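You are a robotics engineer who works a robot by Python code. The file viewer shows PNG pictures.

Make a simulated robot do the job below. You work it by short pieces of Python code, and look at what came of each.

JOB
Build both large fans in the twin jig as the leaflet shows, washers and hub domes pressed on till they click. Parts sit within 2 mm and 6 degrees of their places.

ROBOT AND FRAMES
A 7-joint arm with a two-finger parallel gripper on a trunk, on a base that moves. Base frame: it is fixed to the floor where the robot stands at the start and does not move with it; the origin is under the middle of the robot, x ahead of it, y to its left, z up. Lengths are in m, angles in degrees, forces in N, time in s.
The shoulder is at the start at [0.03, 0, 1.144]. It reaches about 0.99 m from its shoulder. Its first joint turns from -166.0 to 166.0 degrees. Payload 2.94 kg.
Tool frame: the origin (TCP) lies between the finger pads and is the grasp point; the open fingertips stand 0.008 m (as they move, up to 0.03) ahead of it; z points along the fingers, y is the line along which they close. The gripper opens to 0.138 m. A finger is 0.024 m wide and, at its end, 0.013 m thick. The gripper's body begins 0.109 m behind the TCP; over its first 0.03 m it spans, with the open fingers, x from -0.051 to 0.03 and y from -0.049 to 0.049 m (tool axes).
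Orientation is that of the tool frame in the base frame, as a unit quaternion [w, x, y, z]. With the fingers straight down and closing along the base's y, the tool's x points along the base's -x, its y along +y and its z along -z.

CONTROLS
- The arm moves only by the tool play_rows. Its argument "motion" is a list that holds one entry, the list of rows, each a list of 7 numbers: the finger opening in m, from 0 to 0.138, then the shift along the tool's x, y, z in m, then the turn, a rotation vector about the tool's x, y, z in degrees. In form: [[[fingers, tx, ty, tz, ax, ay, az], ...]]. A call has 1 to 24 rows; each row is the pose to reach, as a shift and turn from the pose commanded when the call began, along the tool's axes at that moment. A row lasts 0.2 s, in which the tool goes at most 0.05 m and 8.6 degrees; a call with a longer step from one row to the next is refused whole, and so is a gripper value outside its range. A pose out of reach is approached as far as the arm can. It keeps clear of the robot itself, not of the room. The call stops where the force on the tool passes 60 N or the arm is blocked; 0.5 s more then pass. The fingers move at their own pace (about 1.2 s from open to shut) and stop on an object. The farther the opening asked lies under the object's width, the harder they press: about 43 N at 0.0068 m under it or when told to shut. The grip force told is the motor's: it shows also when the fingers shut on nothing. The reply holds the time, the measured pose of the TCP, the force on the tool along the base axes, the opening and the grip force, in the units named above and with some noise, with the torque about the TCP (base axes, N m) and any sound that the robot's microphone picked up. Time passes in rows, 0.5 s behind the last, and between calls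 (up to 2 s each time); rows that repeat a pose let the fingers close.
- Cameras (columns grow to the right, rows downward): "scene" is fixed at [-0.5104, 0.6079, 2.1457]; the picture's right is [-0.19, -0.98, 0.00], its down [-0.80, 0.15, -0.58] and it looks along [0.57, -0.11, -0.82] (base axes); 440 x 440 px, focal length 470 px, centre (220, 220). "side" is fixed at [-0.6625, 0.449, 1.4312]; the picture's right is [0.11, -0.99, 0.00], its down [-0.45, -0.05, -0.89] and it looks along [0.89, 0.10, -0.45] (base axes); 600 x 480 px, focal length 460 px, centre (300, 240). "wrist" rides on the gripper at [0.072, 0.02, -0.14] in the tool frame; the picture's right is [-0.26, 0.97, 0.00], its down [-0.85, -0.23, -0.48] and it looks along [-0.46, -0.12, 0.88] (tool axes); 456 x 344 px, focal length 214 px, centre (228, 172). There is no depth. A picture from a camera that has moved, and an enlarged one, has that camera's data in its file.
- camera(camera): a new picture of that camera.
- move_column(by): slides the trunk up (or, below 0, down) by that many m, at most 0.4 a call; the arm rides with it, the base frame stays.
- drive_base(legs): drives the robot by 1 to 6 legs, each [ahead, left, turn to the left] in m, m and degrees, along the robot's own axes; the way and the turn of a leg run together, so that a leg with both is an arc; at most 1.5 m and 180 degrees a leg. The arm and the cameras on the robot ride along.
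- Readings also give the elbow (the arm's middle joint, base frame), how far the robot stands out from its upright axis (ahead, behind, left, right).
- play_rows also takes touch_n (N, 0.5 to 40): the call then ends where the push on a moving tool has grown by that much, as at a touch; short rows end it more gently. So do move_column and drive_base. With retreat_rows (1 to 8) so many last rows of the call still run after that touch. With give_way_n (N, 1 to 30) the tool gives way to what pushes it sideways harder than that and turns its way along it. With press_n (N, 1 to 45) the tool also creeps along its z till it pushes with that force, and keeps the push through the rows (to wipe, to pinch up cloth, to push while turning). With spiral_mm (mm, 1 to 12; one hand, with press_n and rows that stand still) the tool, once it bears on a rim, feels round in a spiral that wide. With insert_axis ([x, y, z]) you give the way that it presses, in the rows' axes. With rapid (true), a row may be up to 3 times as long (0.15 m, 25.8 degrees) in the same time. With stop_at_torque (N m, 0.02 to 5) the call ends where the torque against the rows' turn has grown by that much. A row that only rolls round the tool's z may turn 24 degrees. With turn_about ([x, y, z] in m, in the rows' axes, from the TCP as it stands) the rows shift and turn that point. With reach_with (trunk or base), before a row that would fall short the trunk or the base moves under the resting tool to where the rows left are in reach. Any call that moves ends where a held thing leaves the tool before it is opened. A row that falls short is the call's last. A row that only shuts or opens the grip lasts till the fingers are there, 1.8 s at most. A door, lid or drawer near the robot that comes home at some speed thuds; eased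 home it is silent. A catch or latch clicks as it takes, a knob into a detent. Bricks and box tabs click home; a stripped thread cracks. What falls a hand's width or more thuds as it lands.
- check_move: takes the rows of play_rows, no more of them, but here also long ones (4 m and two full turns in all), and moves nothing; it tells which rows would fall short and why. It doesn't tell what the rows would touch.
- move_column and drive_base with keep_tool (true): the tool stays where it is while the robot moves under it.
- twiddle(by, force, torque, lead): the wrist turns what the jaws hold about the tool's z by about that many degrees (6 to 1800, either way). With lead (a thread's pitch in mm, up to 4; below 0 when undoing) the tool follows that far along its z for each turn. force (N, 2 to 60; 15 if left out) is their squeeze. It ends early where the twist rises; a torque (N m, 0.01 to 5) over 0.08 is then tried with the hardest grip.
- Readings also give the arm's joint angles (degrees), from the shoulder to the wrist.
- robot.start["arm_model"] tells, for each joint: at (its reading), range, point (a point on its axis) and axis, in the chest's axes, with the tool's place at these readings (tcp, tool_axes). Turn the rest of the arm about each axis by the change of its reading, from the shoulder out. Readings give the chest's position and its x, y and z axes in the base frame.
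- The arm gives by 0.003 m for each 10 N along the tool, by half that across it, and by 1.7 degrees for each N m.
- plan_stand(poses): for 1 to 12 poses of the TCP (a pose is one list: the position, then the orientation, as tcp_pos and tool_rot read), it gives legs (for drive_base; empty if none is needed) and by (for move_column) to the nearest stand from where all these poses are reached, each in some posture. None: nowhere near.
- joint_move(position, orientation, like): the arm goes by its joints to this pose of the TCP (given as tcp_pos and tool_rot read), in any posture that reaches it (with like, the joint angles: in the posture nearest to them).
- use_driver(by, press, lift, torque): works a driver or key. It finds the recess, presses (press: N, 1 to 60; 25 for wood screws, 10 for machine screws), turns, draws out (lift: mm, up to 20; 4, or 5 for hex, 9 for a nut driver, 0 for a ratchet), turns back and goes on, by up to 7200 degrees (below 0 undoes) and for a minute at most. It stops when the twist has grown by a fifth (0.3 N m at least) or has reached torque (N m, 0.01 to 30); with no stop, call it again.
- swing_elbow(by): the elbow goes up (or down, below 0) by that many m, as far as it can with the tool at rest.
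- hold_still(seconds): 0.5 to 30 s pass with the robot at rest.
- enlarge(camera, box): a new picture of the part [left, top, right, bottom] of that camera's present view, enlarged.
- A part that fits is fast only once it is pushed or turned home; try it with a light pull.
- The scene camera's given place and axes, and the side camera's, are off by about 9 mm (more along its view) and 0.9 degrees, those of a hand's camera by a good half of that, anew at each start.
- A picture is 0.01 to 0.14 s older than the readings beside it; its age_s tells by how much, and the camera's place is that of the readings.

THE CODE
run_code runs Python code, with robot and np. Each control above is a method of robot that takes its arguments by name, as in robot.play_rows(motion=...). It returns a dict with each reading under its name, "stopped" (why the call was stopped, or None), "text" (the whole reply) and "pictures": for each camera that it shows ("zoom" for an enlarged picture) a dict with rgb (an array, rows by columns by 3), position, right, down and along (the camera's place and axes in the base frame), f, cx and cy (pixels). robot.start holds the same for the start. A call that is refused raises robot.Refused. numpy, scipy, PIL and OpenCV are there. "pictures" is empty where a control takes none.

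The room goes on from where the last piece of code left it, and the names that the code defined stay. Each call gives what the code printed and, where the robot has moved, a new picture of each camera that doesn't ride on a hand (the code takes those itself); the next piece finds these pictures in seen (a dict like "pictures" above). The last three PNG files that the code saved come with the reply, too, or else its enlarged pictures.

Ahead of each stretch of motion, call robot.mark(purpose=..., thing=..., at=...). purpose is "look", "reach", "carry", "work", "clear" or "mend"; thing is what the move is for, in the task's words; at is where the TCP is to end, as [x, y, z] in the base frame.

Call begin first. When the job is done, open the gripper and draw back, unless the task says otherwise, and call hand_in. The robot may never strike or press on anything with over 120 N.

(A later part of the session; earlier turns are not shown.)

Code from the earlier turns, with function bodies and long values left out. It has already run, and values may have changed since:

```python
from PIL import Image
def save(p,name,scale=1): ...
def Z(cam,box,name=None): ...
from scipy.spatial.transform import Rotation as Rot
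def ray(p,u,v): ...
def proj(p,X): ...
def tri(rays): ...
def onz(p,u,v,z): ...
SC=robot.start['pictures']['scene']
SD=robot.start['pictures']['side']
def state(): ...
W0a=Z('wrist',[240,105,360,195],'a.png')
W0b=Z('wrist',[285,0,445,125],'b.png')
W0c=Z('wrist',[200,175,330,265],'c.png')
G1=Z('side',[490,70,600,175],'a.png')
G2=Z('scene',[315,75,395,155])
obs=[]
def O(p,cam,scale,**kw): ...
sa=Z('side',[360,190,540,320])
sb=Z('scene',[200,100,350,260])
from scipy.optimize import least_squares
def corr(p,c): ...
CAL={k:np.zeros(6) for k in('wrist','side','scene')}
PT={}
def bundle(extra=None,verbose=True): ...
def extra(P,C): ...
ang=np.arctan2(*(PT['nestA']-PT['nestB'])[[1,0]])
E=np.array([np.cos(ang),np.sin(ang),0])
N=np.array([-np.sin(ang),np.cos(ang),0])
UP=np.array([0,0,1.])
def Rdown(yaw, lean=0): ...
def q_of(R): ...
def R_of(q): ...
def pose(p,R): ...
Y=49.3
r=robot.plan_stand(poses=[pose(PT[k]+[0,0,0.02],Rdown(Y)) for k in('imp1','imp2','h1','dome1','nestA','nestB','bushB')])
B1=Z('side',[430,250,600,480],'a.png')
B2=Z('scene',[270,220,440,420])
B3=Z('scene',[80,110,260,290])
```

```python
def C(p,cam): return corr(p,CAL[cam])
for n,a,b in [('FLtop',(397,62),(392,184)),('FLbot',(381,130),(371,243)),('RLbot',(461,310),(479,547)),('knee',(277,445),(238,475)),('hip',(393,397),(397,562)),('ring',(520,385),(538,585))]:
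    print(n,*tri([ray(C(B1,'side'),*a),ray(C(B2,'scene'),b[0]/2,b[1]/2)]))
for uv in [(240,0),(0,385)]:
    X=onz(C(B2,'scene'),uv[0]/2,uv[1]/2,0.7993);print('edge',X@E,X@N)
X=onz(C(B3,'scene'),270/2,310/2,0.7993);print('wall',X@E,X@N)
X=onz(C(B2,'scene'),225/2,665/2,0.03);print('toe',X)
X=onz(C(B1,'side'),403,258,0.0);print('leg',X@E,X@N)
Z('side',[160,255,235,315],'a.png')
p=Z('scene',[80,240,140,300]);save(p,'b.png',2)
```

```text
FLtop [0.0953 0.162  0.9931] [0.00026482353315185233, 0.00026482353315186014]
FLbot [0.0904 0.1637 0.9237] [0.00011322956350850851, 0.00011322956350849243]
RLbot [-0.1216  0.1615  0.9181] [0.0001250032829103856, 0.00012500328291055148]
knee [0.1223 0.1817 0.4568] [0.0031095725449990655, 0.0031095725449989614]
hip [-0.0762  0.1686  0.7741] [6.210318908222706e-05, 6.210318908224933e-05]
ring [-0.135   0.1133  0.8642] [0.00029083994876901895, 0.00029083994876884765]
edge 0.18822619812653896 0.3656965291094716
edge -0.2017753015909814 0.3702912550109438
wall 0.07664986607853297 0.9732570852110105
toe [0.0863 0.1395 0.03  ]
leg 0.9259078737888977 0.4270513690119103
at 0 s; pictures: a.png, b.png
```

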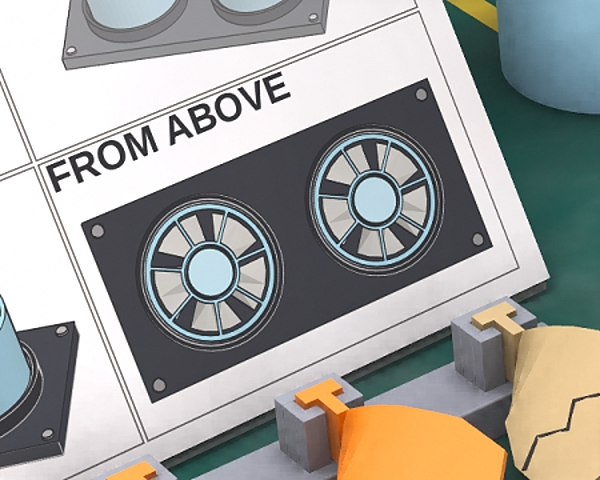

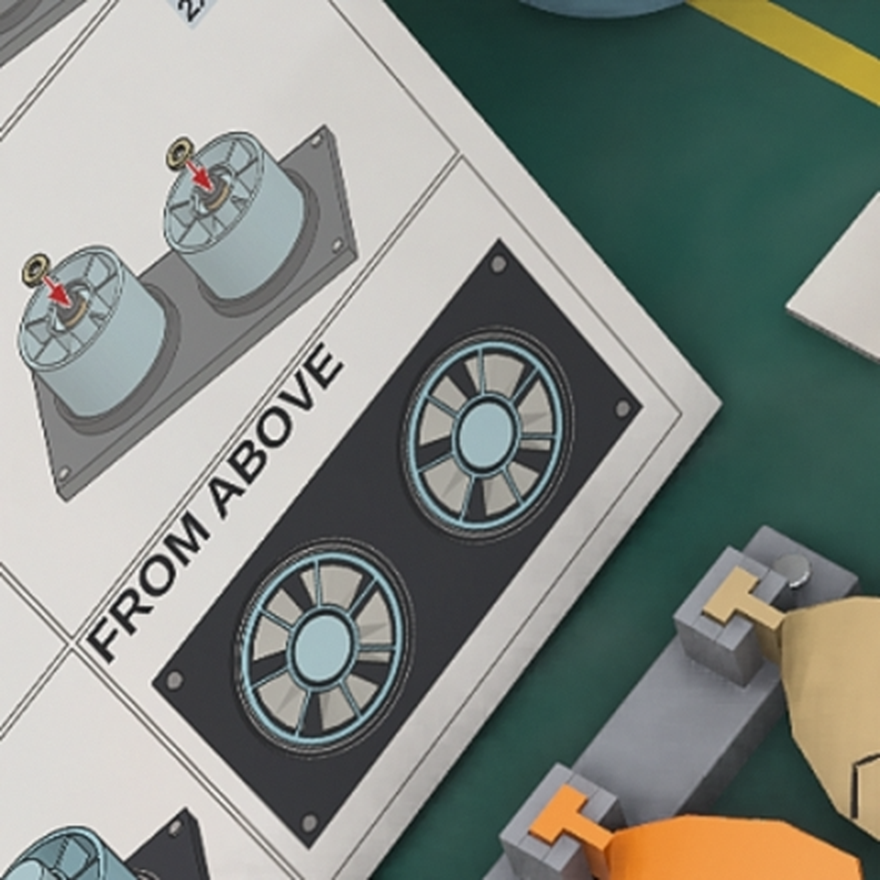

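```python
import cv2
AM=robot.start['arm_model']
def fk(q):
    T=np.eye(4);pts=[]
    for i in range(7):
        R=Rot.from_rotvec(np.array(AM['axis'][i])/np.linalg.norm(AM['axis'][i])*np.radians(q[i]-AM['at'][i])).as_matrix();p=np.array(AM['point'][i])
        pts.append(T[:3,:3]@p+T[:3,3])
        M=np.eye(4);M[:3,:3]=R;M[:3,3]=p-R@p;T=T@M
    return T[:3,:3]@np.array(AM['tcp'])+T[:3,3],np.array(pts)
for j in (2,10,20,30,40,50,135,140,147):
    q=list(AM['at']);q[3]=j;t,p=fk(q);print(j,np.linalg.norm(p[5]-p[1]))
p=Z('side',[160,255,235,315])
src=np.float32([[97,231],[421,95],[478,239],[159,385]]);s=4.0
dst=np.float32([[-116.3,-50],[116.3,-50],[116.3,50],[-116.3,50]])*s+np.float32([520,260])
Hm=cv2.getPerspectiveTransform(src,dst)
Image.fromarray(cv2.warpPerspective(np.asarray(p['rgb']).astype(np.uint8),Hm,(1040,520),flags=cv2.INTER_CUBIC)).save('a.png')
def ortho(p,c,z,half=0.05,res=0.0002,ax=None):
    a,b=(E,N) if ax is None else ax
    g=np.arange(-half,half,res)+res/2
    X=np.array([c[0],c[1],z])+g[None,:,None]*a-g[:,None,None]*b
    uv=(proj(p,X)-0.5).astype(np.float32)
    return cv2.remap(np.asarray(p['rgb']).astype(np.uint8),uv[...,0],uv[...,1],cv2.INTER_CUBIC)
SIZE={'side':(600,480),'scene':(440,440),'wrist':(456,344)}
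def ZX(cam,X,k=6,full=None):
    if full is None: full={'side':SD,'scene':SC}.get(cam) or robot.camera(camera='wrist')['pictures']['wrist']
    u,v=proj(C(full,cam),X);w,h=SIZE[cam];bw,bh=w/k,h/k
    l=min(max(u-bw/2,0),w-bw);t=min(max(v-bh/2,0),h-bh)
    return Z(cam,[int(l),int(t),int(l)+int(np.ceil(bw)),int(t)+int(np.ceil(bh))])
ims=[ortho(C(ZX('scene',PT[n]-[0,0,0.03]),'scene'),PT[n],z) for n,z in(('imp1',0.83),('imp2',0.83))]
Image.fromarray(np.hstack(ims)).save('b.png')
ims=[ortho(C(ZX('scene',PT[n]),'scene'),PT[n],PT[n][2]) for n in('h1','h2')]
Image.fromarray(np.hstack(ims)).save('c.png')
```

```text
2 0.7111250254968868
10 0.7132982092574772
20 0.7111291237551132
30 0.7035489786717414
40 0.6906154983835797
50 0.672427177643082
135 0.33502373077876546
140 0.30724873015433113
147 0.2673990210695373
at 0 s; pictures: a.png, b.png, c.png
```

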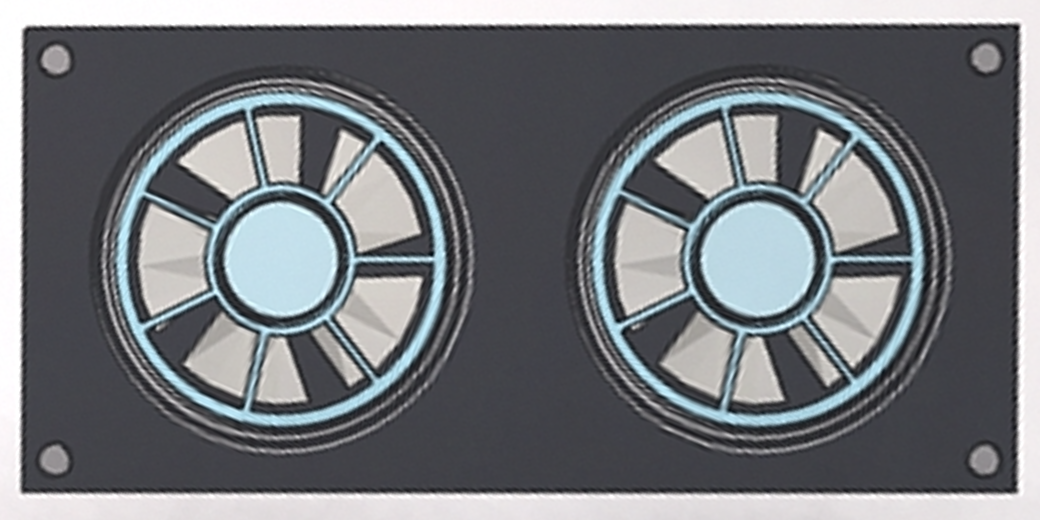

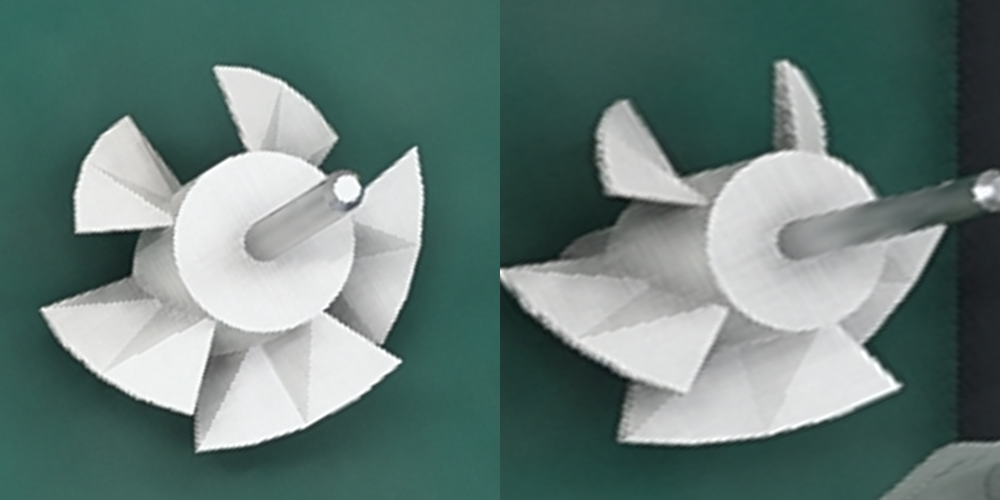

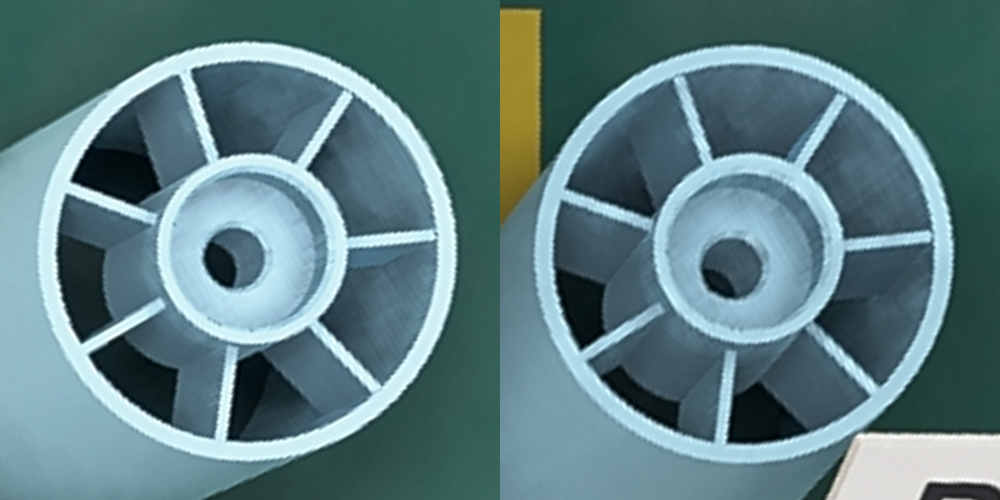

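```python
def B(e,n,z): return E*e+N*n+UP*z
def ENZ(X): X=np.asarray(X);return np.array([X@E,X@N,X[2]])
LOG=[]
def show(r):
    global LAST
    LAST=r;LOG.append({k:v for k,v in r.items() if k!='pictures'})
    R=R_of(r['tool_rot']).as_matrix()
    print(r['text']);print('ENZ',ENZ(r['tcp_pos']),'yaw %.2f'%np.degrees(np.arctan2(-R[1,0],-R[0,0])),'z-axis',ENZ(R[:,2]))
    return r
tgt=B(-0.02,0.155,0);th=np.radians(49.3)
V=np.array([[np.sin(th),-(1-np.cos(th))],[1-np.cos(th),np.sin(th)]])/th
al=np.linalg.solve(V,tgt[:2]);print(tgt,al)
robot.mark(purpose='reach',thing='impeller',at=[float(a) for a in B(-0.034,0.571,1.133)])
r=show(robot.drive_base(legs=[[float(al[0]),float(al[1]),49.3]]))
print(r['pictures'].keys())
w=robot.camera(camera='wrist')['pictures']['wrist'];save(w,'a.png',2)
```

```text
[0.0859 0.1305 0.    ] [0.1367 0.0854]
t: 2.7
tcp_pos: [0.3579, 0.4466, 1.1342]
tool_rot: [0.0, -0.406, 0.914, 0.0]
wrist_force: [0.2, -0.1, 0.6]
wrist_torque: [-0.01, 0.01, -0.01]
width: 0.1381
grasp_force: 0.1
joint angles: [-13.1, 2.3, -11.4, 109.1, 0.5, 68.6, 1.5]
elbow: [0.1375, 0.1868, 1.5033]
trunk travel left (down, up): [-0.364, 0.089]
robot x, y, heading: [0.0841, 0.129, 47.9]
stands out: [0.467, 0.283, 0.283, 0.283]
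chest position: [0.0884, 0.1276, 1.1436]
chest axes: [[0.6724, 0.7402, 0.0001], [-0.7402, 0.6724, 0.0002], [0.0001, -0.0002, 1.0]]
ENZ [-0.02    0.572   1.1342] yaw 47.90 z-axis [ 0.  0. -1.]
dict_keys([])
at 3 s; pictures: scene, side, a.png
```

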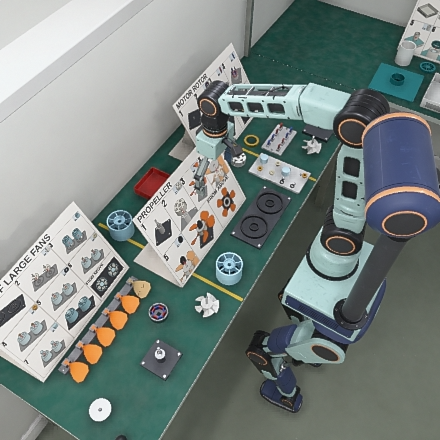

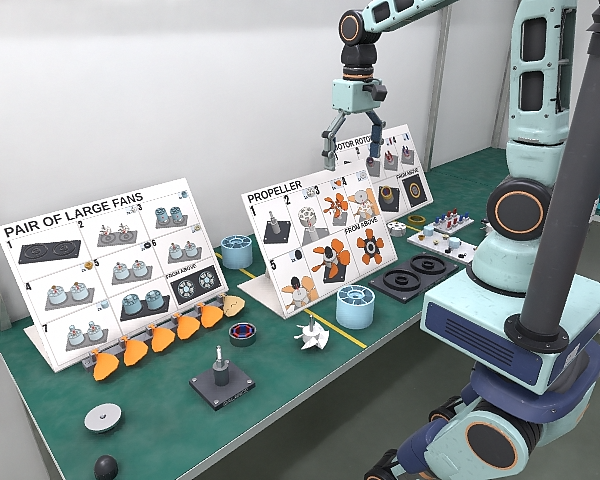

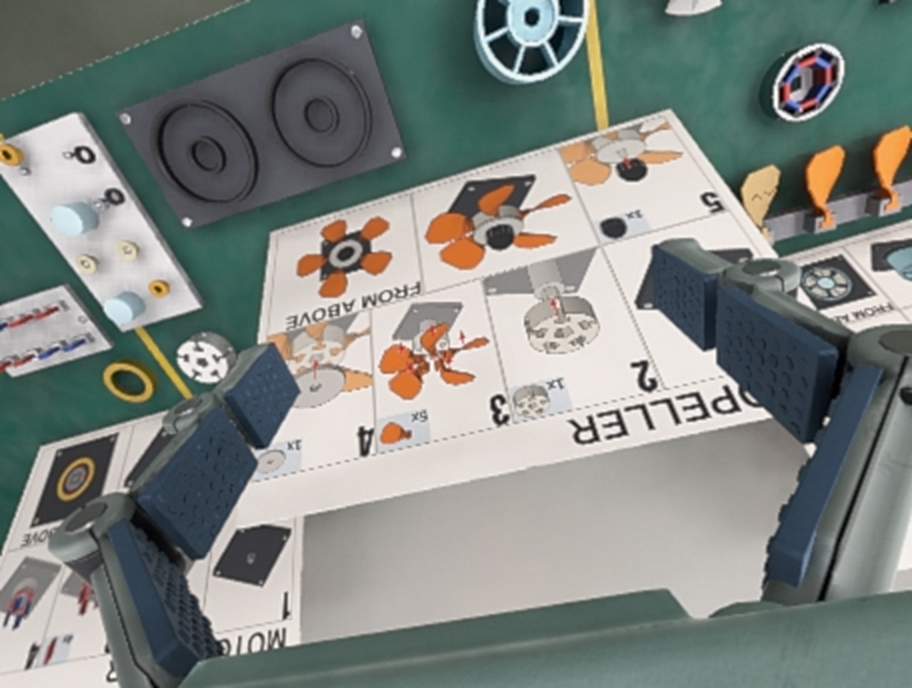

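```python
from PIL import ImageDraw
from scipy import ndimage as ndi
from scipy.optimize import minimize
def wr(): return robot.camera(camera='wrist')['pictures']['wrist']
def grads(p,sig=1.0):
    im=np.sqrt(np.asarray(p['rgb']).astype(float)+10)*16
    gx=np.stack([ndi.gaussian_filter(im[...,c],sig,order=(0,1)) for c in range(3)],-1)
    gy=np.stack([ndi.gaussian_filter(im[...,c],sig,order=(1,0)) for c in range(3)],-1)
    return gx,gy
def samp(im,uv):
    return np.stack([ndi.map_coordinates(im[...,c],[uv[...,1]-0.5,uv[...,0]-0.5],order=1,mode='constant') for c in range(im.shape[2])],-1)
def circ(c,r,a=None,ax=None):
    if a is None: a=np.linspace(0,2*np.pi,120,endpoint=False)
    A,Bb=(E,N) if ax is None else ax
    return np.asarray(c)[...,None,:]+r*(np.cos(a)[:,None]*A+np.sin(a)[:,None]*Bb)
def cscore(p,g,c,r,a=None,ax=None,sat=6):
    if a is None: a=np.linspace(0,2*np.pi,120,endpoint=False)
    uv=proj(p,circ(c,r,a,ax));t=proj(p,circ(c,r,a+0.01,ax))-uv;t/=np.linalg.norm(t,axis=-1,keepdims=True)
    gx,gy=samp(g[0],uv),samp(g[1],uv)
    gn=np.linalg.norm(gx*t[...,1:2]-gy*t[...,0:1],axis=-1);gt=np.linalg.norm(gx*t[...,0:1]+gy*t[...,1:2],axis=-1)
    return np.log1p(np.maximum(gn-gt,0)/sat*3).mean(-1)
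def fitc(p,c0,rs,search=0.004,free=False,a=None):
    # rs: radii, or (radius,dz) pairs, of circles about one upright axis
    rs=[(r,0) if np.isscalar(r) else r for r in rs]
    g=grads(p,1.8);gg=np.arange(-search,search+1e-9,0.00025)
    cs=np.asarray(c0)+gg[:,None,None]*E+gg[None,:,None]*N
    sc=sum(cscore(p,g,cs+UP*dz,r,a) for r,dz in rs);i=np.unravel_index(sc.argmax(),sc.shape);c1=cs[i]
    g=grads(p,1.0)
    f=lambda x:-sum(cscore(p,g,c1+(x[0]*E+x[1]*N)/1000+UP*dz,r+(x[2+k]/1000 if free else 0),a) for k,(r,dz) in enumerate(rs))
    n=2+(len(rs) if free else 0)
    s=minimize(f,np.zeros(n),method='Nelder-Mead',options=dict(initial_simplex=np.vstack([np.zeros(n),np.eye(n)*0.15]),xatol=0.005,fatol=1e-4))
    return c1+(s.x[0]*E+s.x[1]*N)/1000,[(r+(s.x[2+k]/1000 if free else 0),dz) for k,(r,dz) in enumerate(rs)],-s.fun
def patch(p,c,half,rs=(),label='',px=300):
    im=Image.fromarray(ortho(p,c,c[2],half,2*half/px)[:px,:px]);d=ImageDraw.Draw(im);m=px/2;k=px/(2*half)
    d.line([m-5,m,m+5,m],fill=(255,0,0));d.line([m,m-5,m,m+5],fill=(255,0,0))
    for r in rs:
        r,dz=(r,0) if np.isscalar(r) else r
        P=circ(c+UP*dz,r,np.linspace(0,2*np.pi,36,endpoint=False));o=p['position'];P=o+(P-o)*((c[2]-o[2])/(P[:,2:3]-o[2]))
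        for X in P: u,v=m+(X-c)@E*k,m-(X-c)@N*k;d.ellipse([u-1,v-1,u+0.5,v+0.5],fill=(255,0,0))
    d.text((3,3),label,fill=(255,0,255));return im
def sheet(ims,name,cols=4):
    w=max(i.width for i in ims);h=max(i.height for i in ims);cols=min(cols,len(ims));S=Image.new('RGB',(w*cols,h*((len(ims)+cols-1)//cols)))
    for k,i in enumerate(ims): S.paste(i,(k%cols*w,k//cols*h))
    S.save(name)
RAD=dict(scr1=[0.0035],scr2=[0.0035],s3=[0.0035],s4=[0.0035],nestA=[0.0125,0.0165,0.044,0.0475],nestB=[0.0125,0.0165,0.044,0.0475],h1=[0.042,0.038,0.019,0.016],bushA=[0.0095,0.0042],bushB=[0.0095,0.0042],wash1=[0.0095,0.0045],wash2=[0.0095,0.0045],dome1=[0.0145],dome2=[0.0145],sp1=[0.008],sp2=[0.008])
RAD['h2']=RAD['h1']
w=wr();V1={};ims=[]
for n in ['scr1','scr2','s3','s4','nestA','nestB','h1','bushA','wash1','wash2','dome2','sp2']:
    V1[n]=ZX('wrist',PT[n],5 if n[0] in 'nh' else 6,w);p=C(V1[n],'wrist')
    c,rs,sc=fitc(p,PT[n],RAD[n],0.008,True);print(n,ENZ(c-PT[n])*1000,np.array(rs)[:,0]*1000,round(sc,2))
    ims.append(patch(p,c,max(RAD[n])*1.15+0.005,rs,n))
sheet(ims,'a.png')
```

```text
scr1 [ 7.009 -1.499  0.   ] [4.0516] 3.0
scr2 [ 7.2602 -2.8709  0.    ] [4.1511] 2.95
s3 [ 3.9085 -2.5281  0.    ] [3.9461] 3.04
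s4 [ 3.4529 -3.0523  0.    ] [3.9976] 3.11
nestA [ 0.2548 -2.605   0.    ] [12.215  16.8011 43.4514 47.6182] 6.07
nestB [-0.1046 -3.8739  0.    ] [13.0452 16.1674 43.9937 47.0359] 4.82
h1 [ 1.7796 -2.2835  0.    ] [42.2197 38.4161 19.08   15.7791] 7.25
bushA [ 7.3969 -1.172   0.    ] [9.954  4.3485] 4.99
wash1 [ 7.7349 -2.0092  0.    ] [9.8192 4.2963] 4.2
wash2 [ 8.7898 -1.6407  0.    ] [9.7228 4.3049] 4.28
dome2 [ 8.8085 -2.6247  0.    ] [14.9864] 1.77
sp2 [ 3.762  -2.3368  0.    ] [8.0393] 2.13
at 3 s; pictures: a.png
```

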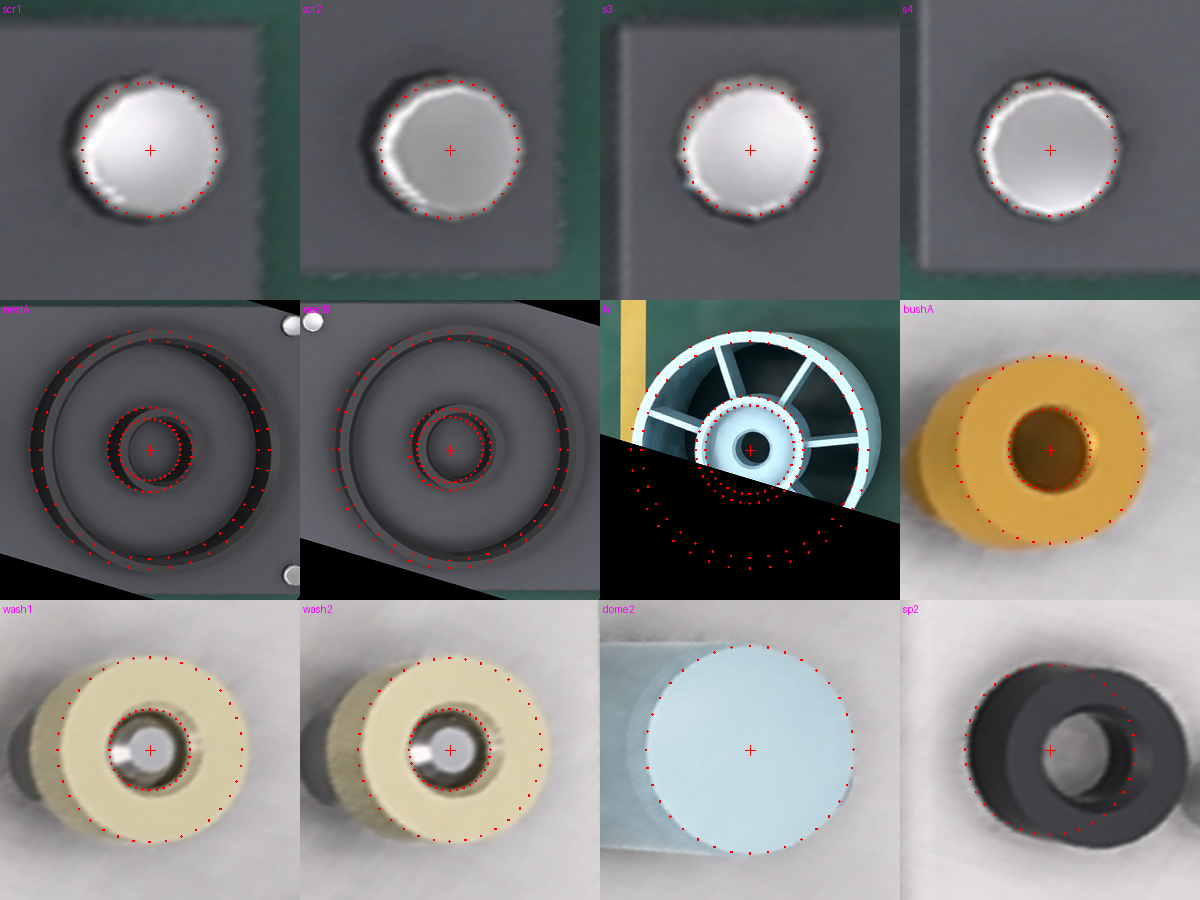

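```python
def strip(p): return {a:b for a,b in p.items() if a!='rgb'}
def addX(p,cam,n,X,s=1.0):
    obs.append(dict(p=strip(p),cam=cam,n=n,uv=proj(C(p,cam),X),s=s))
def camR(p):
    R=np.stack([p['right'],p['down'],p['along']],1).astype(float);U,_,Vt=np.linalg.svd(R);return U@Vt
GROUPS=[('scr1','scr2','s3','s4'),('imp1','imp2'),('h1','h2'),('y1','y2','y3'),('bushA','bushB'),('dome1','dome2'),('nestA','nestB'),('r1','r2','r3','r4'),('wash1','wash2'),('sp1','sp2')]
EXTRA=[]
def bundle(verbose=('scr1','s4','imp1','imp2','h1','nestA','nestB','y1'),sp=0.0002,sr=0.0007):
    from collections import Counter
    cnt=Counter(o['n'] for o in obs);names=sorted(n for n in cnt if cnt[n]>1)
    for n in names:
        if n not in PT: PT[n]=tri([ray(corr(o['p'],CAL[o['cam']]),*o['uv']) for o in obs if o['n']==n])[0]
    cams=['wrist','side','scene'];oo=[o for o in obs if o['n'] in names]
    views=[]
    for o in oo:
        k=tuple(np.round(o['p']['position'],5))
        if o['cam']=='wrist' and k not in views: views.append(k)
    vi=np.array([views.index(tuple(np.round(o['p']['position'],5))) if o['cam']=='wrist' else len(views) for o in oo])
    ci=np.array([cams.index(o['cam']) for o in oo]);pi=np.array([names.index(o['n']) for o in oo])
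    R0=np.array([camR(o['p']) for o in oo]);t0=np.array([o['p']['position'] for o in oo]);ff=np.array([o['p']['f'] for o in oo]);cc=np.array([[o['p']['cx'],o['p']['cy']] for o in oo]);uv=np.array([o['uv'] for o in oo]);ss=np.array([o['s'] for o in oo])
    nP=len(names);x0=np.concatenate([CAL[c] for c in cams]+[PT[n] for n in names]+[np.zeros(6*len(views))])
    pri=np.array([0.01,0.01,0.01,0.006,0.006,0.012])*np.array([[0.55],[1],[1]])
    def f(x):
        Cc=x[:18].reshape(3,6);P=x[18:18+3*nP].reshape(-1,3);Vv=np.vstack([x[18+3*nP:].reshape(-1,6),np.zeros(6)])
        c=Cc[ci]+Vv[vi]
        d=np.einsum('nij,ni->nj',R0,P[pi]-t0)-c[:,3:];d=Rot.from_rotvec(c[:,:3]).inv().apply(d)
        res=((cc+ff[:,None]*d[:,:2]/d[:,2:]-uv)/ss[:,None]).ravel()
        D=dict(zip(names,P));e=[]
        for g in GROUPS:
            g=[a for a in g if a in D];e+=[(D[a][2]-D[g[0]][2])/0.00015 for a in g[1:]]
        for fn in EXTRA: e+=list(fn(D,dict(zip(cams,Cc))))
        return np.concatenate([res,(Cc/pri).ravel(),(Vv[:-1]/np.array([sr]*3+[sp]*3)).ravel(),e])
    s=least_squares(f,x0,x_scale=0.01,loss='soft_l1',f_scale=2)
    for i,c in enumerate(cams): CAL[c]=s.x[6*i:6*i+6]
    sd=np.sqrt(np.diag(np.linalg.inv(s.jac.T@s.jac)))
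    for i,n in enumerate(names): PT[n]=s.x[18+3*i:21+3*i]
    if verbose:
        for i,c in enumerate(cams): print(c,CAL[c]*1000,np.round(sd[6*i:6*i+6]*1000,2))
        for i,n in enumerate(names):
            if verbose is True or n in verbose: print(n,ENZ(PT[n]),np.round(sd[18+3*i:21+3*i]*1000,2))
        print('views',np.round(s.x[18+3*nP:].reshape(-1,6)[-3:]*1000,2))
        print('bad',[(o['cam'],int(vi[i]),o['n'],np.round(s.fun[2*i:2*i+2],1).tolist()) for i,o in enumerate(oo) if np.linalg.norm(s.fun[2*i:2*i+2])>2.5])
for n in ('scr1','scr2','s3','s4'): RAD[n]=[0.0041]
RAD.update(bushA=[0.01,0.0044],bushB=[0.01,0.0044],dome1=[0.015],dome2=[0.015],wash1=[0.01],wash2=[0.01],h1=[0.0425,0.0385,0.019,0.016],h2=[0.0425,0.0385,0.019,0.016])
for n in ['scr1','scr2','s3','s4','h1','bushA','wash1','wash2','dome2']:
    c,rs,sc=fitc(C(V1[n],'wrist'),PT[n],RAD[n],0.01,True);addX(V1[n],'wrist',n,c)
ims=[]
for cam in ('scene','side'):
    for n in ['scr1','scr2','s3','s4','h1','h2','bushA','bushB','dome1','dome2']:
        p=ZX(cam,PT[n]);c,rs,sc=fitc(C(p,cam),PT[n],RAD[n],0.002,True)
        print(cam,n,ENZ(c-PT[n])*1000,np.array(rs)[:,0]*1000,round(sc,2))
        ims.append(patch(C(p,cam),c,max(RAD[n])*1.15+0.005,rs,n,200))
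        if np.linalg.norm(c-PT[n])<0.0015:
            obs[:]=[o for o in obs if not(o['cam']==cam and o['n']==n)];addX(p,cam,n,c,0.5)
sheet(ims,'a.png',5)
bundle()
```

```text
scene scr1 [0.4794 0.0993 0.    ] [3.9577] 3.07
scene scr2 [0.2521 0.0535 0.    ] [3.9598] 3.14
scene s3 [ 0.1958 -0.6365  0.    ] [3.9306] 3.04
scene s4 [-0.281  -0.2428  0.    ] [3.821] 3.31
scene h1 [-0.1944 -0.1569  0.    ] [41.8962 38.1748 18.9356 15.9613] 11.19
scene h2 [-0.8294 -0.4218  0.    ] [41.867  38.1285 18.9517 15.7746] 11.2
scene bushA [ 0.1749 -0.0744  0.    ] [9.7719 4.1768] 5.39
scene bushB [ 0.1336 -0.2627  0.    ] [9.7425 4.1546] 5.51
scene dome1 [ 0.228  -0.8574  0.    ] [14.7914] 2.09
scene dome2 [ 0.1932 -0.6211  0.    ] [14.6828] 2.0
side scr1 [ 0.1853 -0.2884  0.    ] [4.2082] 2.8
side scr2 [ 0.0168 -0.322   0.    ] [4.1029] 2.91
side s3 [ 0.1346 -0.8215  0.    ] [4.2603] 2.86
side s4 [-0.3866 -0.4616  0.    ] [4.0505] 2.84
side h1 [-0.6624 -0.9476  0.    ] [41.7111 38.1905 19.5698 16.5434] 9.2
side h2 [-1.4032 -1.8615  0.    ] [41.6973 38.1871 19.053  16.1458] 9.37
side bushA [ 0.314 -0.236  0.   ] [9.7179 4.0018] 5.21
side bushB [0.5389 0.5672 0.    ] [9.0824 4.9978] 1.0
side dome1 [-0.2173 -0.9074  0.    ] [14.6921] 2.3
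side dome2 [ 0.4181 -0.6537  0.    ] [14.6785] 2.63
wrist [-7.607   4.7725  1.7706 -1.8005  0.0872  7.5228] [2.64 2.16 3.21 1.89 2.6  5.35]
side [ 0.2965 -0.7523 -3.8746 -2.3914 -4.9824 -3.4584] [1.61 3.33 2.06 2.99 4.52 4.02]
scene [  4.1175   7.497  -10.5965   4.7385  -1.4218   3.4574] [2.78 2.86 3.53 4.14 4.13 6.59]
h1 [-0.1141  0.4608  0.8639] [2.36 2.23 6.62]
imp1 [-0.2546  0.4589  0.8791] [2.14 2.59 6.61]
imp2 [0.5246 0.456  0.8791] [5.69 3.15 6.61]
nestA [0.2032 0.4737 0.8198] [3.89 2.26 6.9 ]
nestB [0.083  0.4736 0.8197] [3.28 2.16 6.9 ]
s4 [0.0252 0.4229 0.8131] [2.78 1.89 6.93]
scr1 [0.2583 0.5223 0.8131] [4.39 2.47 6.93]
y1 [-0.1689  0.3771  0.7996] [1.95 1.93 6.99]
views [[-0.07 -0.02 -0.16 -0.01  0.   -0.02]
 [-0.03  0.09  0.19  0.   -0.    0.03]]
bad []
at 3 s; pictures: a.png
```

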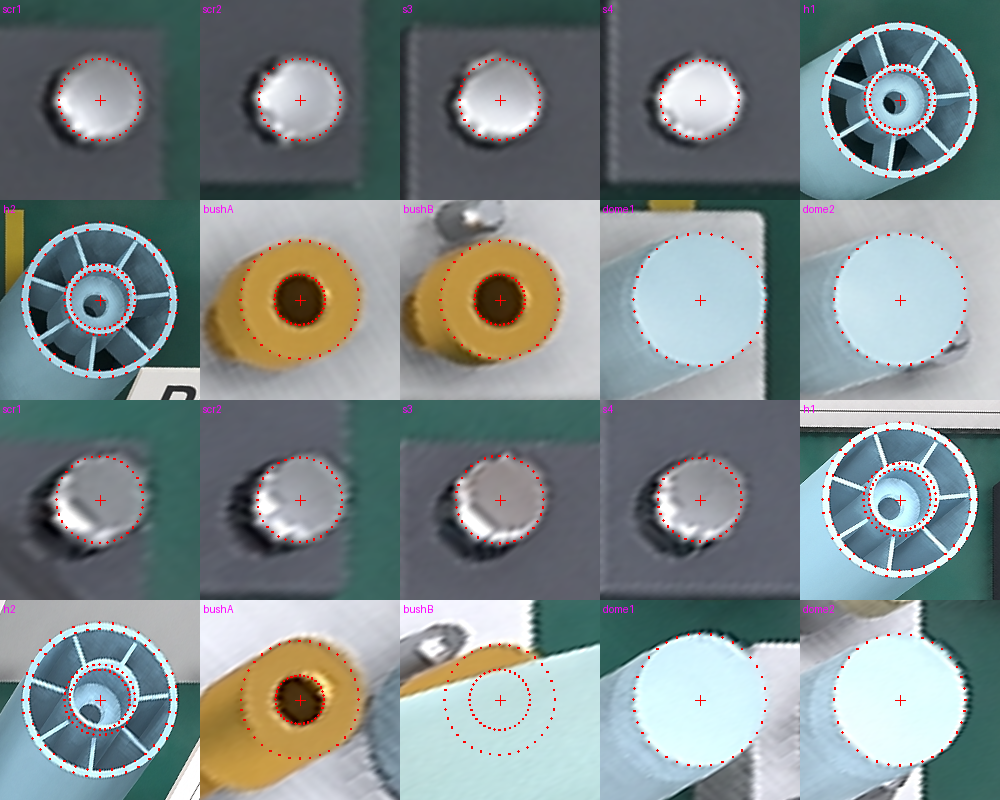

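```python
obs[:]=[o for o in obs if not(o['cam']=='side' and o['n'] in('bushB','h2'))]
p=ZX('side',PT['h2']);c,rs,sc=fitc(C(p,'side'),PT['h2'],[0.0418,0.0382],0.003,True);addX(p,'side','h2',c,0.5)
FO=[Z('wrist',[100,160,190,228]),Z('wrist',[310,110,400,178])]
print(repr(LAST['tool_rot']),repr(LAST['tcp_pos']),list(FO[0]['right']))
CMD=[np.array(LAST['tcp_pos'],float),Rdown(47.9),0.138]
def curve(pts,rad=0.05):
    pts=[np.asarray(p,float) for p in pts];out=[pts[0]]
    for i in range(1,len(pts)-1):
        a,b,c=pts[i-1:i+2];r=rad[i-1] if not np.isscalar(rad) else rad
        la,lc=np.linalg.norm(a-b),np.linalg.norm(c-b)
        ra,rc=(r,r) if np.isscalar(r) else r
        A=b+(a-b)/la*min(ra,la*(1 if i==1 else .5));Cc=b+(c-b)/lc*min(rc,lc*(1 if i==len(pts)-2 else .5))
        out+=[(1-t)**2*A+2*t*(1-t)*b+t*t*Cc for t in np.linspace(0,1,20)]
    return np.array(out+[pts[-1]])
def plan(way,R=None,w=None,v=0.16,rad=0.05,n=None,rspan=(0,1),wspan=(0,1),start=None):
    p0,R0,w0=start or CMD;R=R0 if R is None else R;w=w0 if w is None else w
    P=curve([p0]+list(way),rad);s=np.r_[0,np.cumsum(np.linalg.norm(np.diff(P,axis=0),axis=1))];L=s[-1]
    rv=(R0.inv()*R).as_rotvec()
    n=n or max(2,int(np.ceil(L/v/0.2))+1)
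    while True:
        k=np.arange(n)+0.5;vel=np.minimum(1,np.minimum(k,n-k)/2.5);u=np.cumsum(vel)/vel.sum()
        fr=lambda sp:np.clip((u-sp[0])/(sp[1]-sp[0]),0,1)
        if np.diff(np.r_[0,u]).max()*L<0.048 and np.diff(np.r_[0,fr(rspan)]).max()*np.degrees(np.linalg.norm(rv))<8.2: break
        n+=1
    return [(np.array([np.interp(a*L,s,P[:,j]) for j in range(3)]),R0*Rot.from_rotvec(rv*b),w0+(w-w0)*c) for a,b,c in zip(u,fr(rspan),fr(wspan))]
def rows(T):
    p0,R0,_=CMD
    return [[[float(np.clip(w,0,0.138))]+[float(a) for a in R0.inv().apply(p-p0)]+[float(a) for a in (R0.inv()*R).as_rotvec(degrees=True)] for p,R,w in T]]
HIST=[]
def play(T,**kw):
    r=robot.play_rows(motion=rows(T),**kw);show(r)
    if r['stopped'] or 'press_n' in kw or 'give_way_n' in kw:
        print('STOPPED',r['stopped']);CMD[0]=np.array(r['tcp_pos'],float);CMD[2]=T[-1][2]
        if (CMD[1].inv()*R_of(r['tool_rot'])).magnitude()>0.02: CMD[1]=R_of(r['tool_rot'])
    else:
        CMD[:]=list(T[-1]);e=(ENZ(np.array(r['tcp_pos'])-CMD[0])*1000,ENZ((R_of(r['tool_rot'])*CMD[1].inv()).as_rotvec(degrees=True)));HIST.append(e);print('meas-cmd mm,deg',*e)
    return r
def mark(p,t,at): robot.mark(purpose=p,thing=t,at=[float(a) for a in at])
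tg=PT['imp1']+UP*0.06
T=plan([tg+UP*0.06,tg],Rdown(33),0.035,rad=[(0.15,0.05)],v=0.2,rspan=(0,.9),wspan=(0,.7))
print(len(T),robot.check_move(motion=rows(T))['text'])
mark('reach','impeller',tg);r=play(T);print(r['pictures'].keys())
w=wr();save(w,'a.png',2)
Z('side',[250,170,400,360],'b.png')
```

```text
[0.0, -0.406, 0.914, 0.0] [0.3579, 0.4466, 1.1342] [np.float64(-0.5391), np.float64(0.8422), np.float64(-0.0006)]
10 every row is in reach
t: 5.0
tcp_pos: [0.1061, 0.5109, 0.9373]
tool_rot: [0.001, -0.284, 0.959, -0.001]
wrist_force: [-0.1, 0.8, -0.8]
wrist_torque: [-0.01, -0.01, 0.0]
width: 0.0355
grasp_force: 0.0
joint angles: [-36.2, 16.5, 7.1, 129.2, -3.8, 34.5, 60.9]
elbow: [0.1181, 0.2871, 1.4764]
joints allow a turn about the tool's z of: [170.0, -290.0]
trunk travel left (down, up): [-0.364, 0.089]
robot x, y, heading: [0.0842, 0.1292, 48.0]
stands out: [0.349, 0.283, 0.303, 0.283]
chest position: [0.0885, 0.1281, 1.1436]
chest axes: [[0.6721, 0.7405, -0.0001], [-0.7405, 0.6721, 0.0], [0.0001, 0.0001, 1.0]]
ENZ [-0.2528  0.4564  0.9373] yaw 32.99 z-axis [ 0.0028  0.0006 -1.    ]
meas-cmd mm,deg [ 1.7852 -2.4459 -1.7725] [ 0.0343 -0.1584 -0.0076]
dict_keys([])
at 5 s; pictures: scene, side, a.png, b.png
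```

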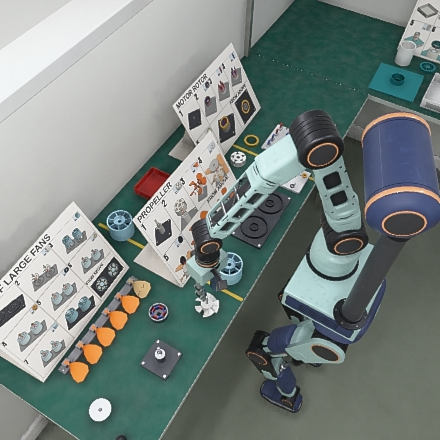

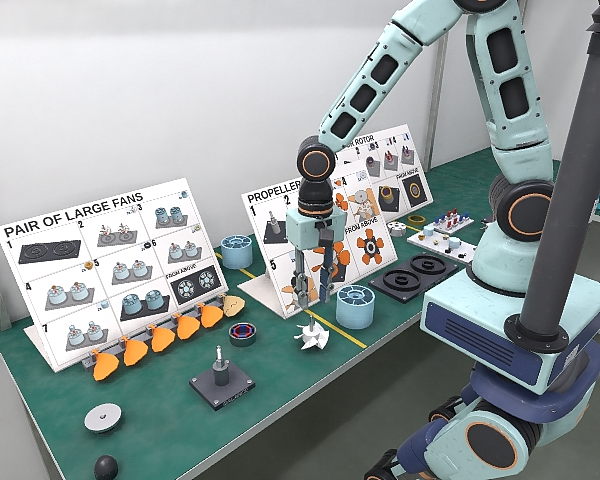

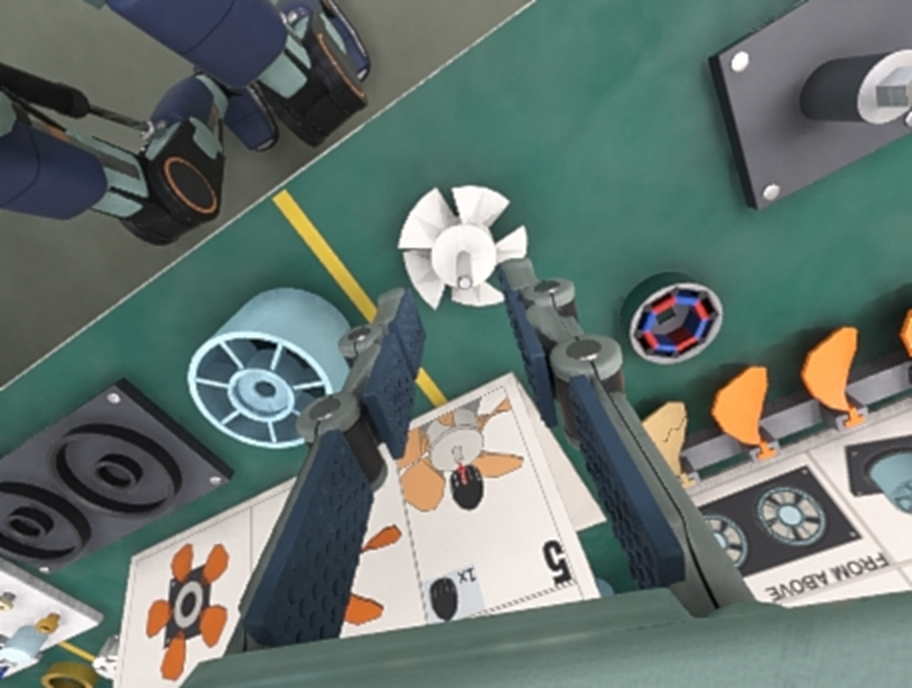

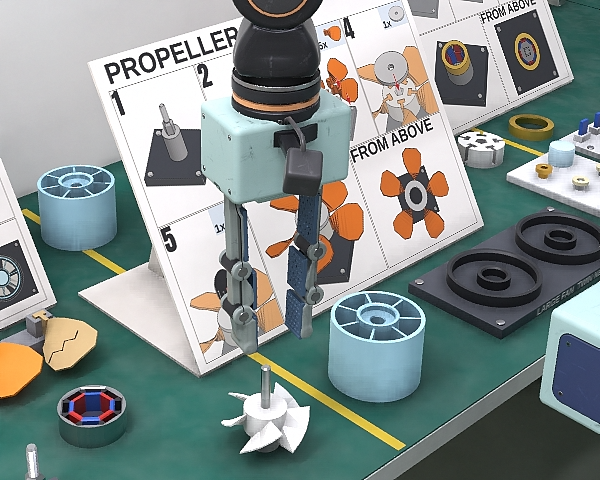

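```python
print(strip(w))
RAD.update(h1=[0.0419,0.0382,0.0189,0.0159],h2=[0.0419,0.0382,0.0189,0.0159],imp1=[0.0026],imp2=[0.0026],bushA=[0.0098,0.0042],bushB=[0.0098,0.0042],dome1=[0.0147],dome2=[0.0147],wash1=[0.0098],wash2=[0.0098])
def look(names,search=0.003,add=True,name='a.png',s=1.0):
    w=wr();ims=[];out={}
    for n in names:
        pc=C(w,'wrist');uv=proj(pc,circ(PT[n],max(RAD[n])+search));ext=np.ptp(uv,axis=0)
        k=float(np.clip(min(456/ext[0],344/ext[1])*0.85,1.01,6))
        p0=ZX('wrist',PT[n],k,w);p=C(p0,'wrist')
        c,rs,sc=fitc(p,PT[n],RAD[n],search,True);print(n,ENZ(c-PT[n])[:2]*1000,np.array(rs)[:,0]*1000,round(sc,2))
        ims.append(patch(p,c,max(RAD[n])*1.15+0.005,rs,n,240));out[n]=(p0,c)
        if add: addX(p0,'wrist',n,c,s)
    sheet(ims,name);return out
L2=look(['imp1','h1','s4','s3','scr1'],0.009,False)
F35=Z('wrist',[165,110,295,208]);save(F35,'b.png',2.5)
S35=Z('side',[285,255,350,325]);save(S35,'c.png',1.5)
```

```text
{'position': array([0.0355, 0.4893, 1.0776]), 'right': array([-0.3064,  0.9519, -0.0025]), 'down': array([0.8362, 0.2704, 0.4772]), 'along': array([ 0.4549,  0.1441, -0.8788]), 'f': 214.5, 'cx': 228.0, 'cy': 172.0, 'age_s': 0.04}
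imp1 [-0.0547  2.4741] [2.5237] 2.76
h1 [-0.3819  2.7526] [41.5779 37.8737 19.7792 15.6868] 8.54
s4 [-1.1854  2.767 ] [4.1324] 2.83
s3 [-1.5184  2.3155] [4.1749] 2.66
scr1 [-3.8021  2.0565] [4.3992] 2.57
at 5 s; pictures: a.png, b.png, c.png
```

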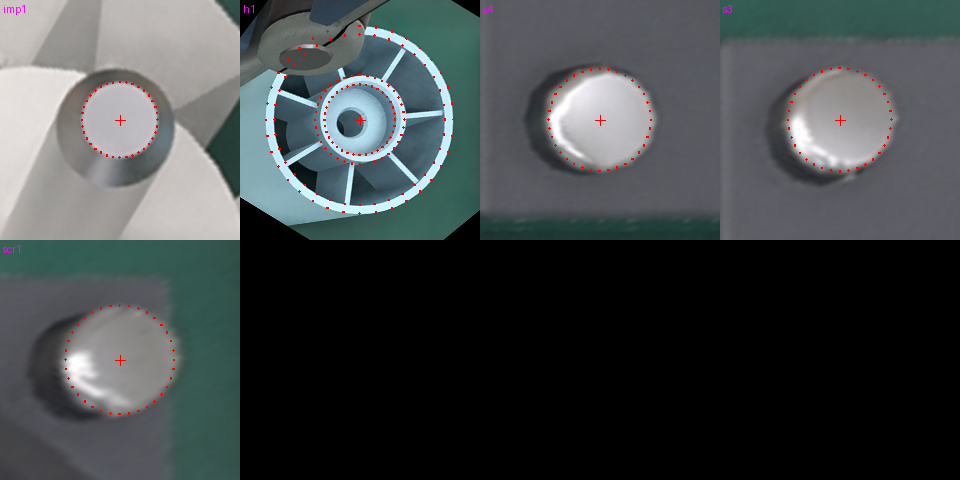

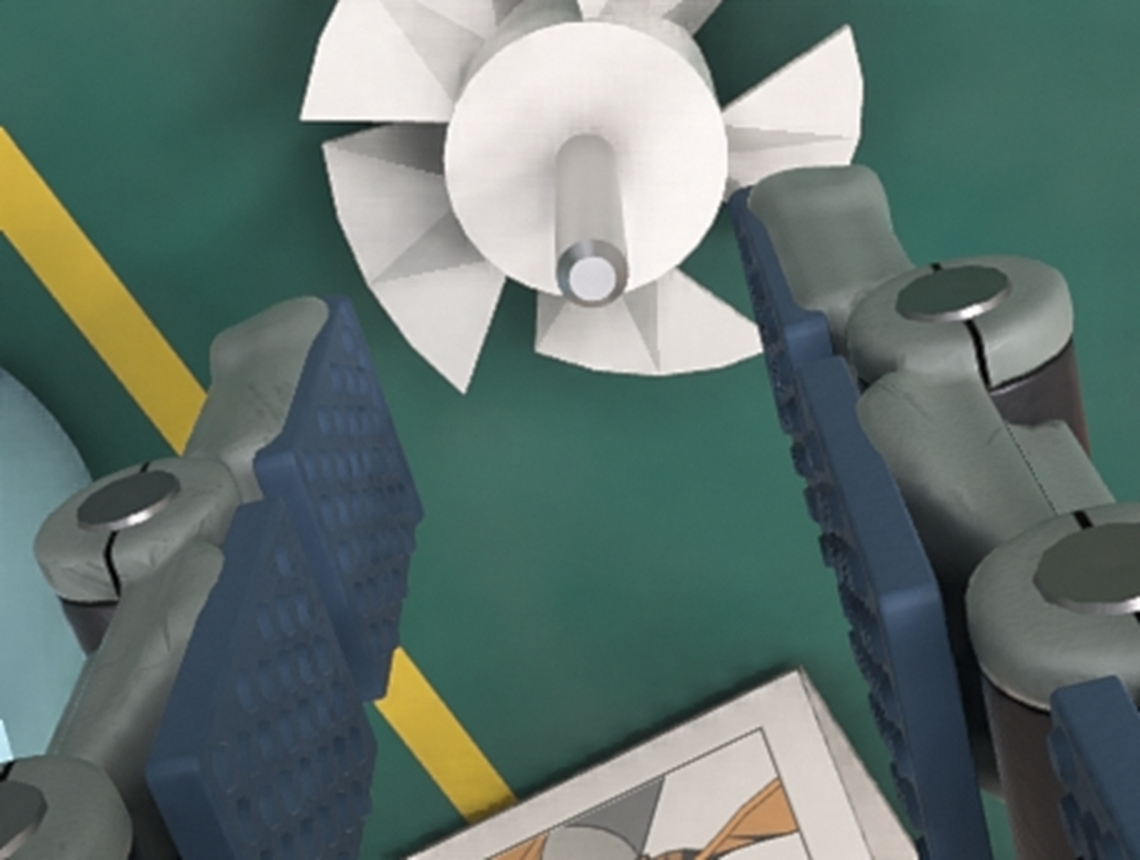

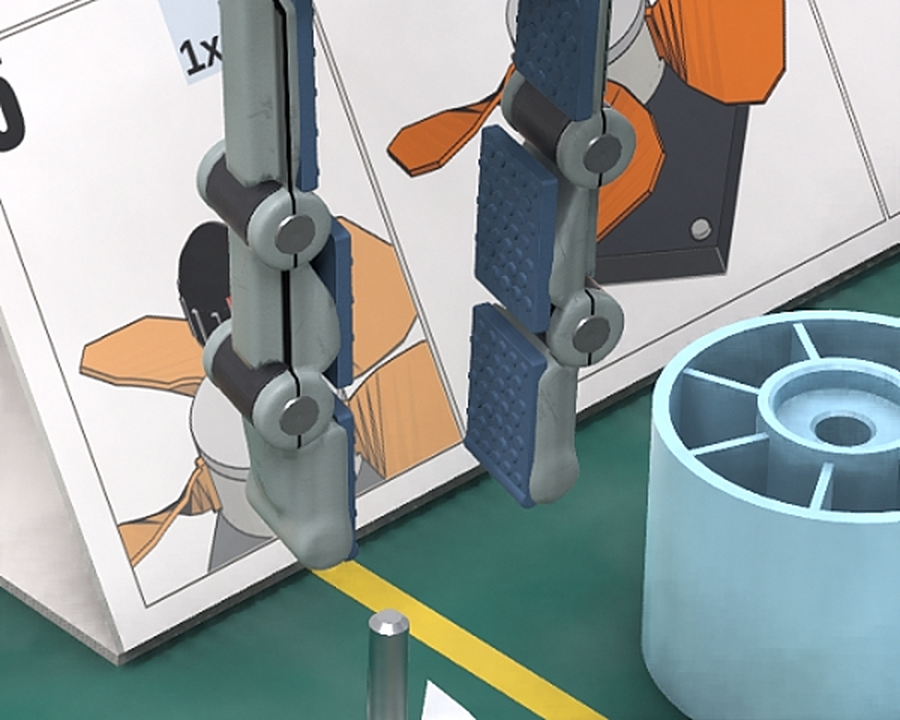

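```python
for n in ('imp1','h1','s4','s3'): addX(L2[n][0],'wrist',n,L2[n][1],1.5 if n=='h1' else 1)
MV=[(robot.start,W0a),(LOG[0],FO[0]),(LOG[1],F35)]
def mount():
    global MR,MP
    Rs=[R_of(r['tool_rot']).inv()*Rot.from_matrix(camR(p)) for r,p in MV];MR=Rot.concatenate(Rs).mean()
    ps=[(Rot.from_matrix(camR(p))*MR.inv()).inv().apply(np.array(p['position'])-r['tcp_pos']) for r,p in MV];MP=np.mean(ps,0)
    return np.array(ps)
print(mount(),MR.as_matrix().T)
def toolpose(p):
    R=Rot.from_matrix(camR(p))*MR.inv();return np.array(p['position'])-R.apply(MP),R
def intool(p,X): t,R=toolpose(p);return R.inv().apply(np.asarray(X)-t)
O(F35,'wrist',2.5,pinP=(952,290),pinM=(127,498),padMp=(346,298),padMm=(423,515),padMp2=(293,456),padMm2=(385,697),padPp=(731,194))
O(S35,'side',1.5,pinP=(301,417),pinM=(593,336),padMp=(525,505),padMm=(466,445),padMp2=(537,358),padMm2=(474,304),padPp=(356,556))
for o in obs:
    if o['n'].startswith('pad'): o['s']=2.0
t35,R35=toolpose(F35);M35=R35.as_matrix()
def ex1(D,Cc):
    g=lambda n:(D[n]-t35)@M35
    a,b=g('pinP'),g('pinM');c,d,e,f,h=g('padMp'),g('padMm'),g('padMp2'),g('padMm2'),g('padPp')
    return [(a[0]-b[0])/1e-4,(a[1]+b[1])/4e-4,(a[2]-b[2])/2e-4,(c[0]+d[0])/3e-4,(e[0]+f[0])/3e-4,(c[1]-d[1])/3e-4,(c[2]-d[2])/3e-4,(e[2]-f[2])/3e-4]
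EXTRA[:]=[ex1]
bundle()
for n in ('pinP','pinM','padMp','padMm','padMp2','padMm2','padPp','imp1'): print(n,intool(F35,PT[n])*1000)
```

```text
[[ 0.0726  0.0198 -0.1405]
 [ 0.0735  0.0197 -0.1406]
 [ 0.0709  0.02   -0.1404]] [[-0.2625  0.9649 -0.0002]
 [-0.8486 -0.2309 -0.4759]
 [-0.4593 -0.1248  0.8795]]
wrist [-10.4242   3.6242   5.6052  -2.4997   0.7511   7.8771] [1.75 1.41 1.02 0.39 1.98 3.79]
side [ 1.6905  3.0552 -1.1678 -7.4691 -4.6042 -2.3971] [1.26 1.57 1.1  1.41 3.64 2.41]
scene [ 5.9949  9.4916 -6.7734  0.3417 -0.4086  2.4651] [2.3  2.28 1.72 3.45 3.59 3.97]
h1 [-0.113   0.4636  0.863 ] [0.6  0.39 4.24]
imp1 [-0.2532  0.4625  0.8776] [0.49 0.36 4.31]
imp2 [0.5285 0.4566 0.8777] [1.5  1.01 4.31]
nestA [0.2054 0.4754 0.8186] [0.99 0.79 4.31]
nestB [0.0849 0.4758 0.8185] [0.86 0.73 4.31]
s4 [0.0265 0.4253 0.812 ] [0.65 0.48 4.29]
scr1 [0.2609 0.5239 0.812 ] [0.89 0.72 4.29]
y1 [-0.1685  0.3799  0.7988] [0.97 0.49 4.3 ]
views [[ 0.54  0.37 -0.04  0.05 -0.06 -0.07]
 [-1.66 -0.36 -0.2  -0.06  0.21  0.08]
 [ 0.47  0.05  0.33  0.   -0.13 -0.01]]
bad []
pinP [13.3911 31.5299 -7.0997]
pinM [ 13.4112 -31.6732  -7.0375]
padMp [ 11.783  -18.3102  29.1493]
padMm [-11.7927 -18.2893  29.1575]
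padMp2 [ 11.6384 -19.6914  -3.5227]
padMm2 [-11.5405 -19.4349  -3.4761]
padPp [11.6008 18.3457 29.7117]
imp1 [-4.1828  2.0659 59.5783]
at 5 s; pictures: none, as the robot has not moved
```

```python
print(strip(F35));print(strip(wr()));print(strip(V1['s3']));print(strip(FO[0]))
print(toolpose(F35)[0],LAST['tcp_pos'],CMD[0])
print(robot.check_move(motion=[[[0.035,0,0,0,0,0,0]]]))
print(seen.keys())
```

```text
{'position': array([0.0355, 0.4893, 1.0776]), 'right': array([-0.3064,  0.9519, -0.0025]), 'down': array([0.8362, 0.2704, 0.4772]), 'along': array([ 0.4549,  0.1441, -0.8788]), 'f': 752.4, 'cx': 221.0, 'cy': 217.6, 'age_s': 0.04}
{'position': array([0.0355, 0.4893, 1.0776]), 'right': array([-0.3064,  0.9519, -0.0025]), 'down': array([0.8362, 0.2704, 0.4772]), 'along': array([ 0.4549,  0.1441, -0.8788]), 'f': 214.5, 'cx': 228.0, 'cy': 172.0, 'age_s': 0.04}
{'position': array([0.294 , 0.4055, 1.2748]), 'right': array([-0.5391,  0.8422, -0.0006]), 'down': array([0.7408, 0.4745, 0.4753]), 'along': array([ 0.4007,  0.2559, -0.8798]), 'f': 1272.1, 'cx': 394.1, 'cy': 735.4, 'age_s': 0.043}
{'position': array([0.294 , 0.4055, 1.2748]), 'right': array([-0.5391,  0.8422, -0.0006]), 'down': array([0.7408, 0.4745, 0.4753]), 'along': array([ 0.4007,  0.2559, -0.8798]), 'f': 1085.1, 'cx': 647.9, 'cy': 60.7, 'age_s': 0.043}
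[0.1072 0.5118 0.9372] [0.1061, 0.5109, 0.9373] [0.1063 0.5139 0.9391]
{'stopped': None, 'text': 'every row is in reach', 'every row is in reach': '', 'pictures': {}}
dict_keys(['scene', 'side'])
at 5 s; pictures: scene, side
```

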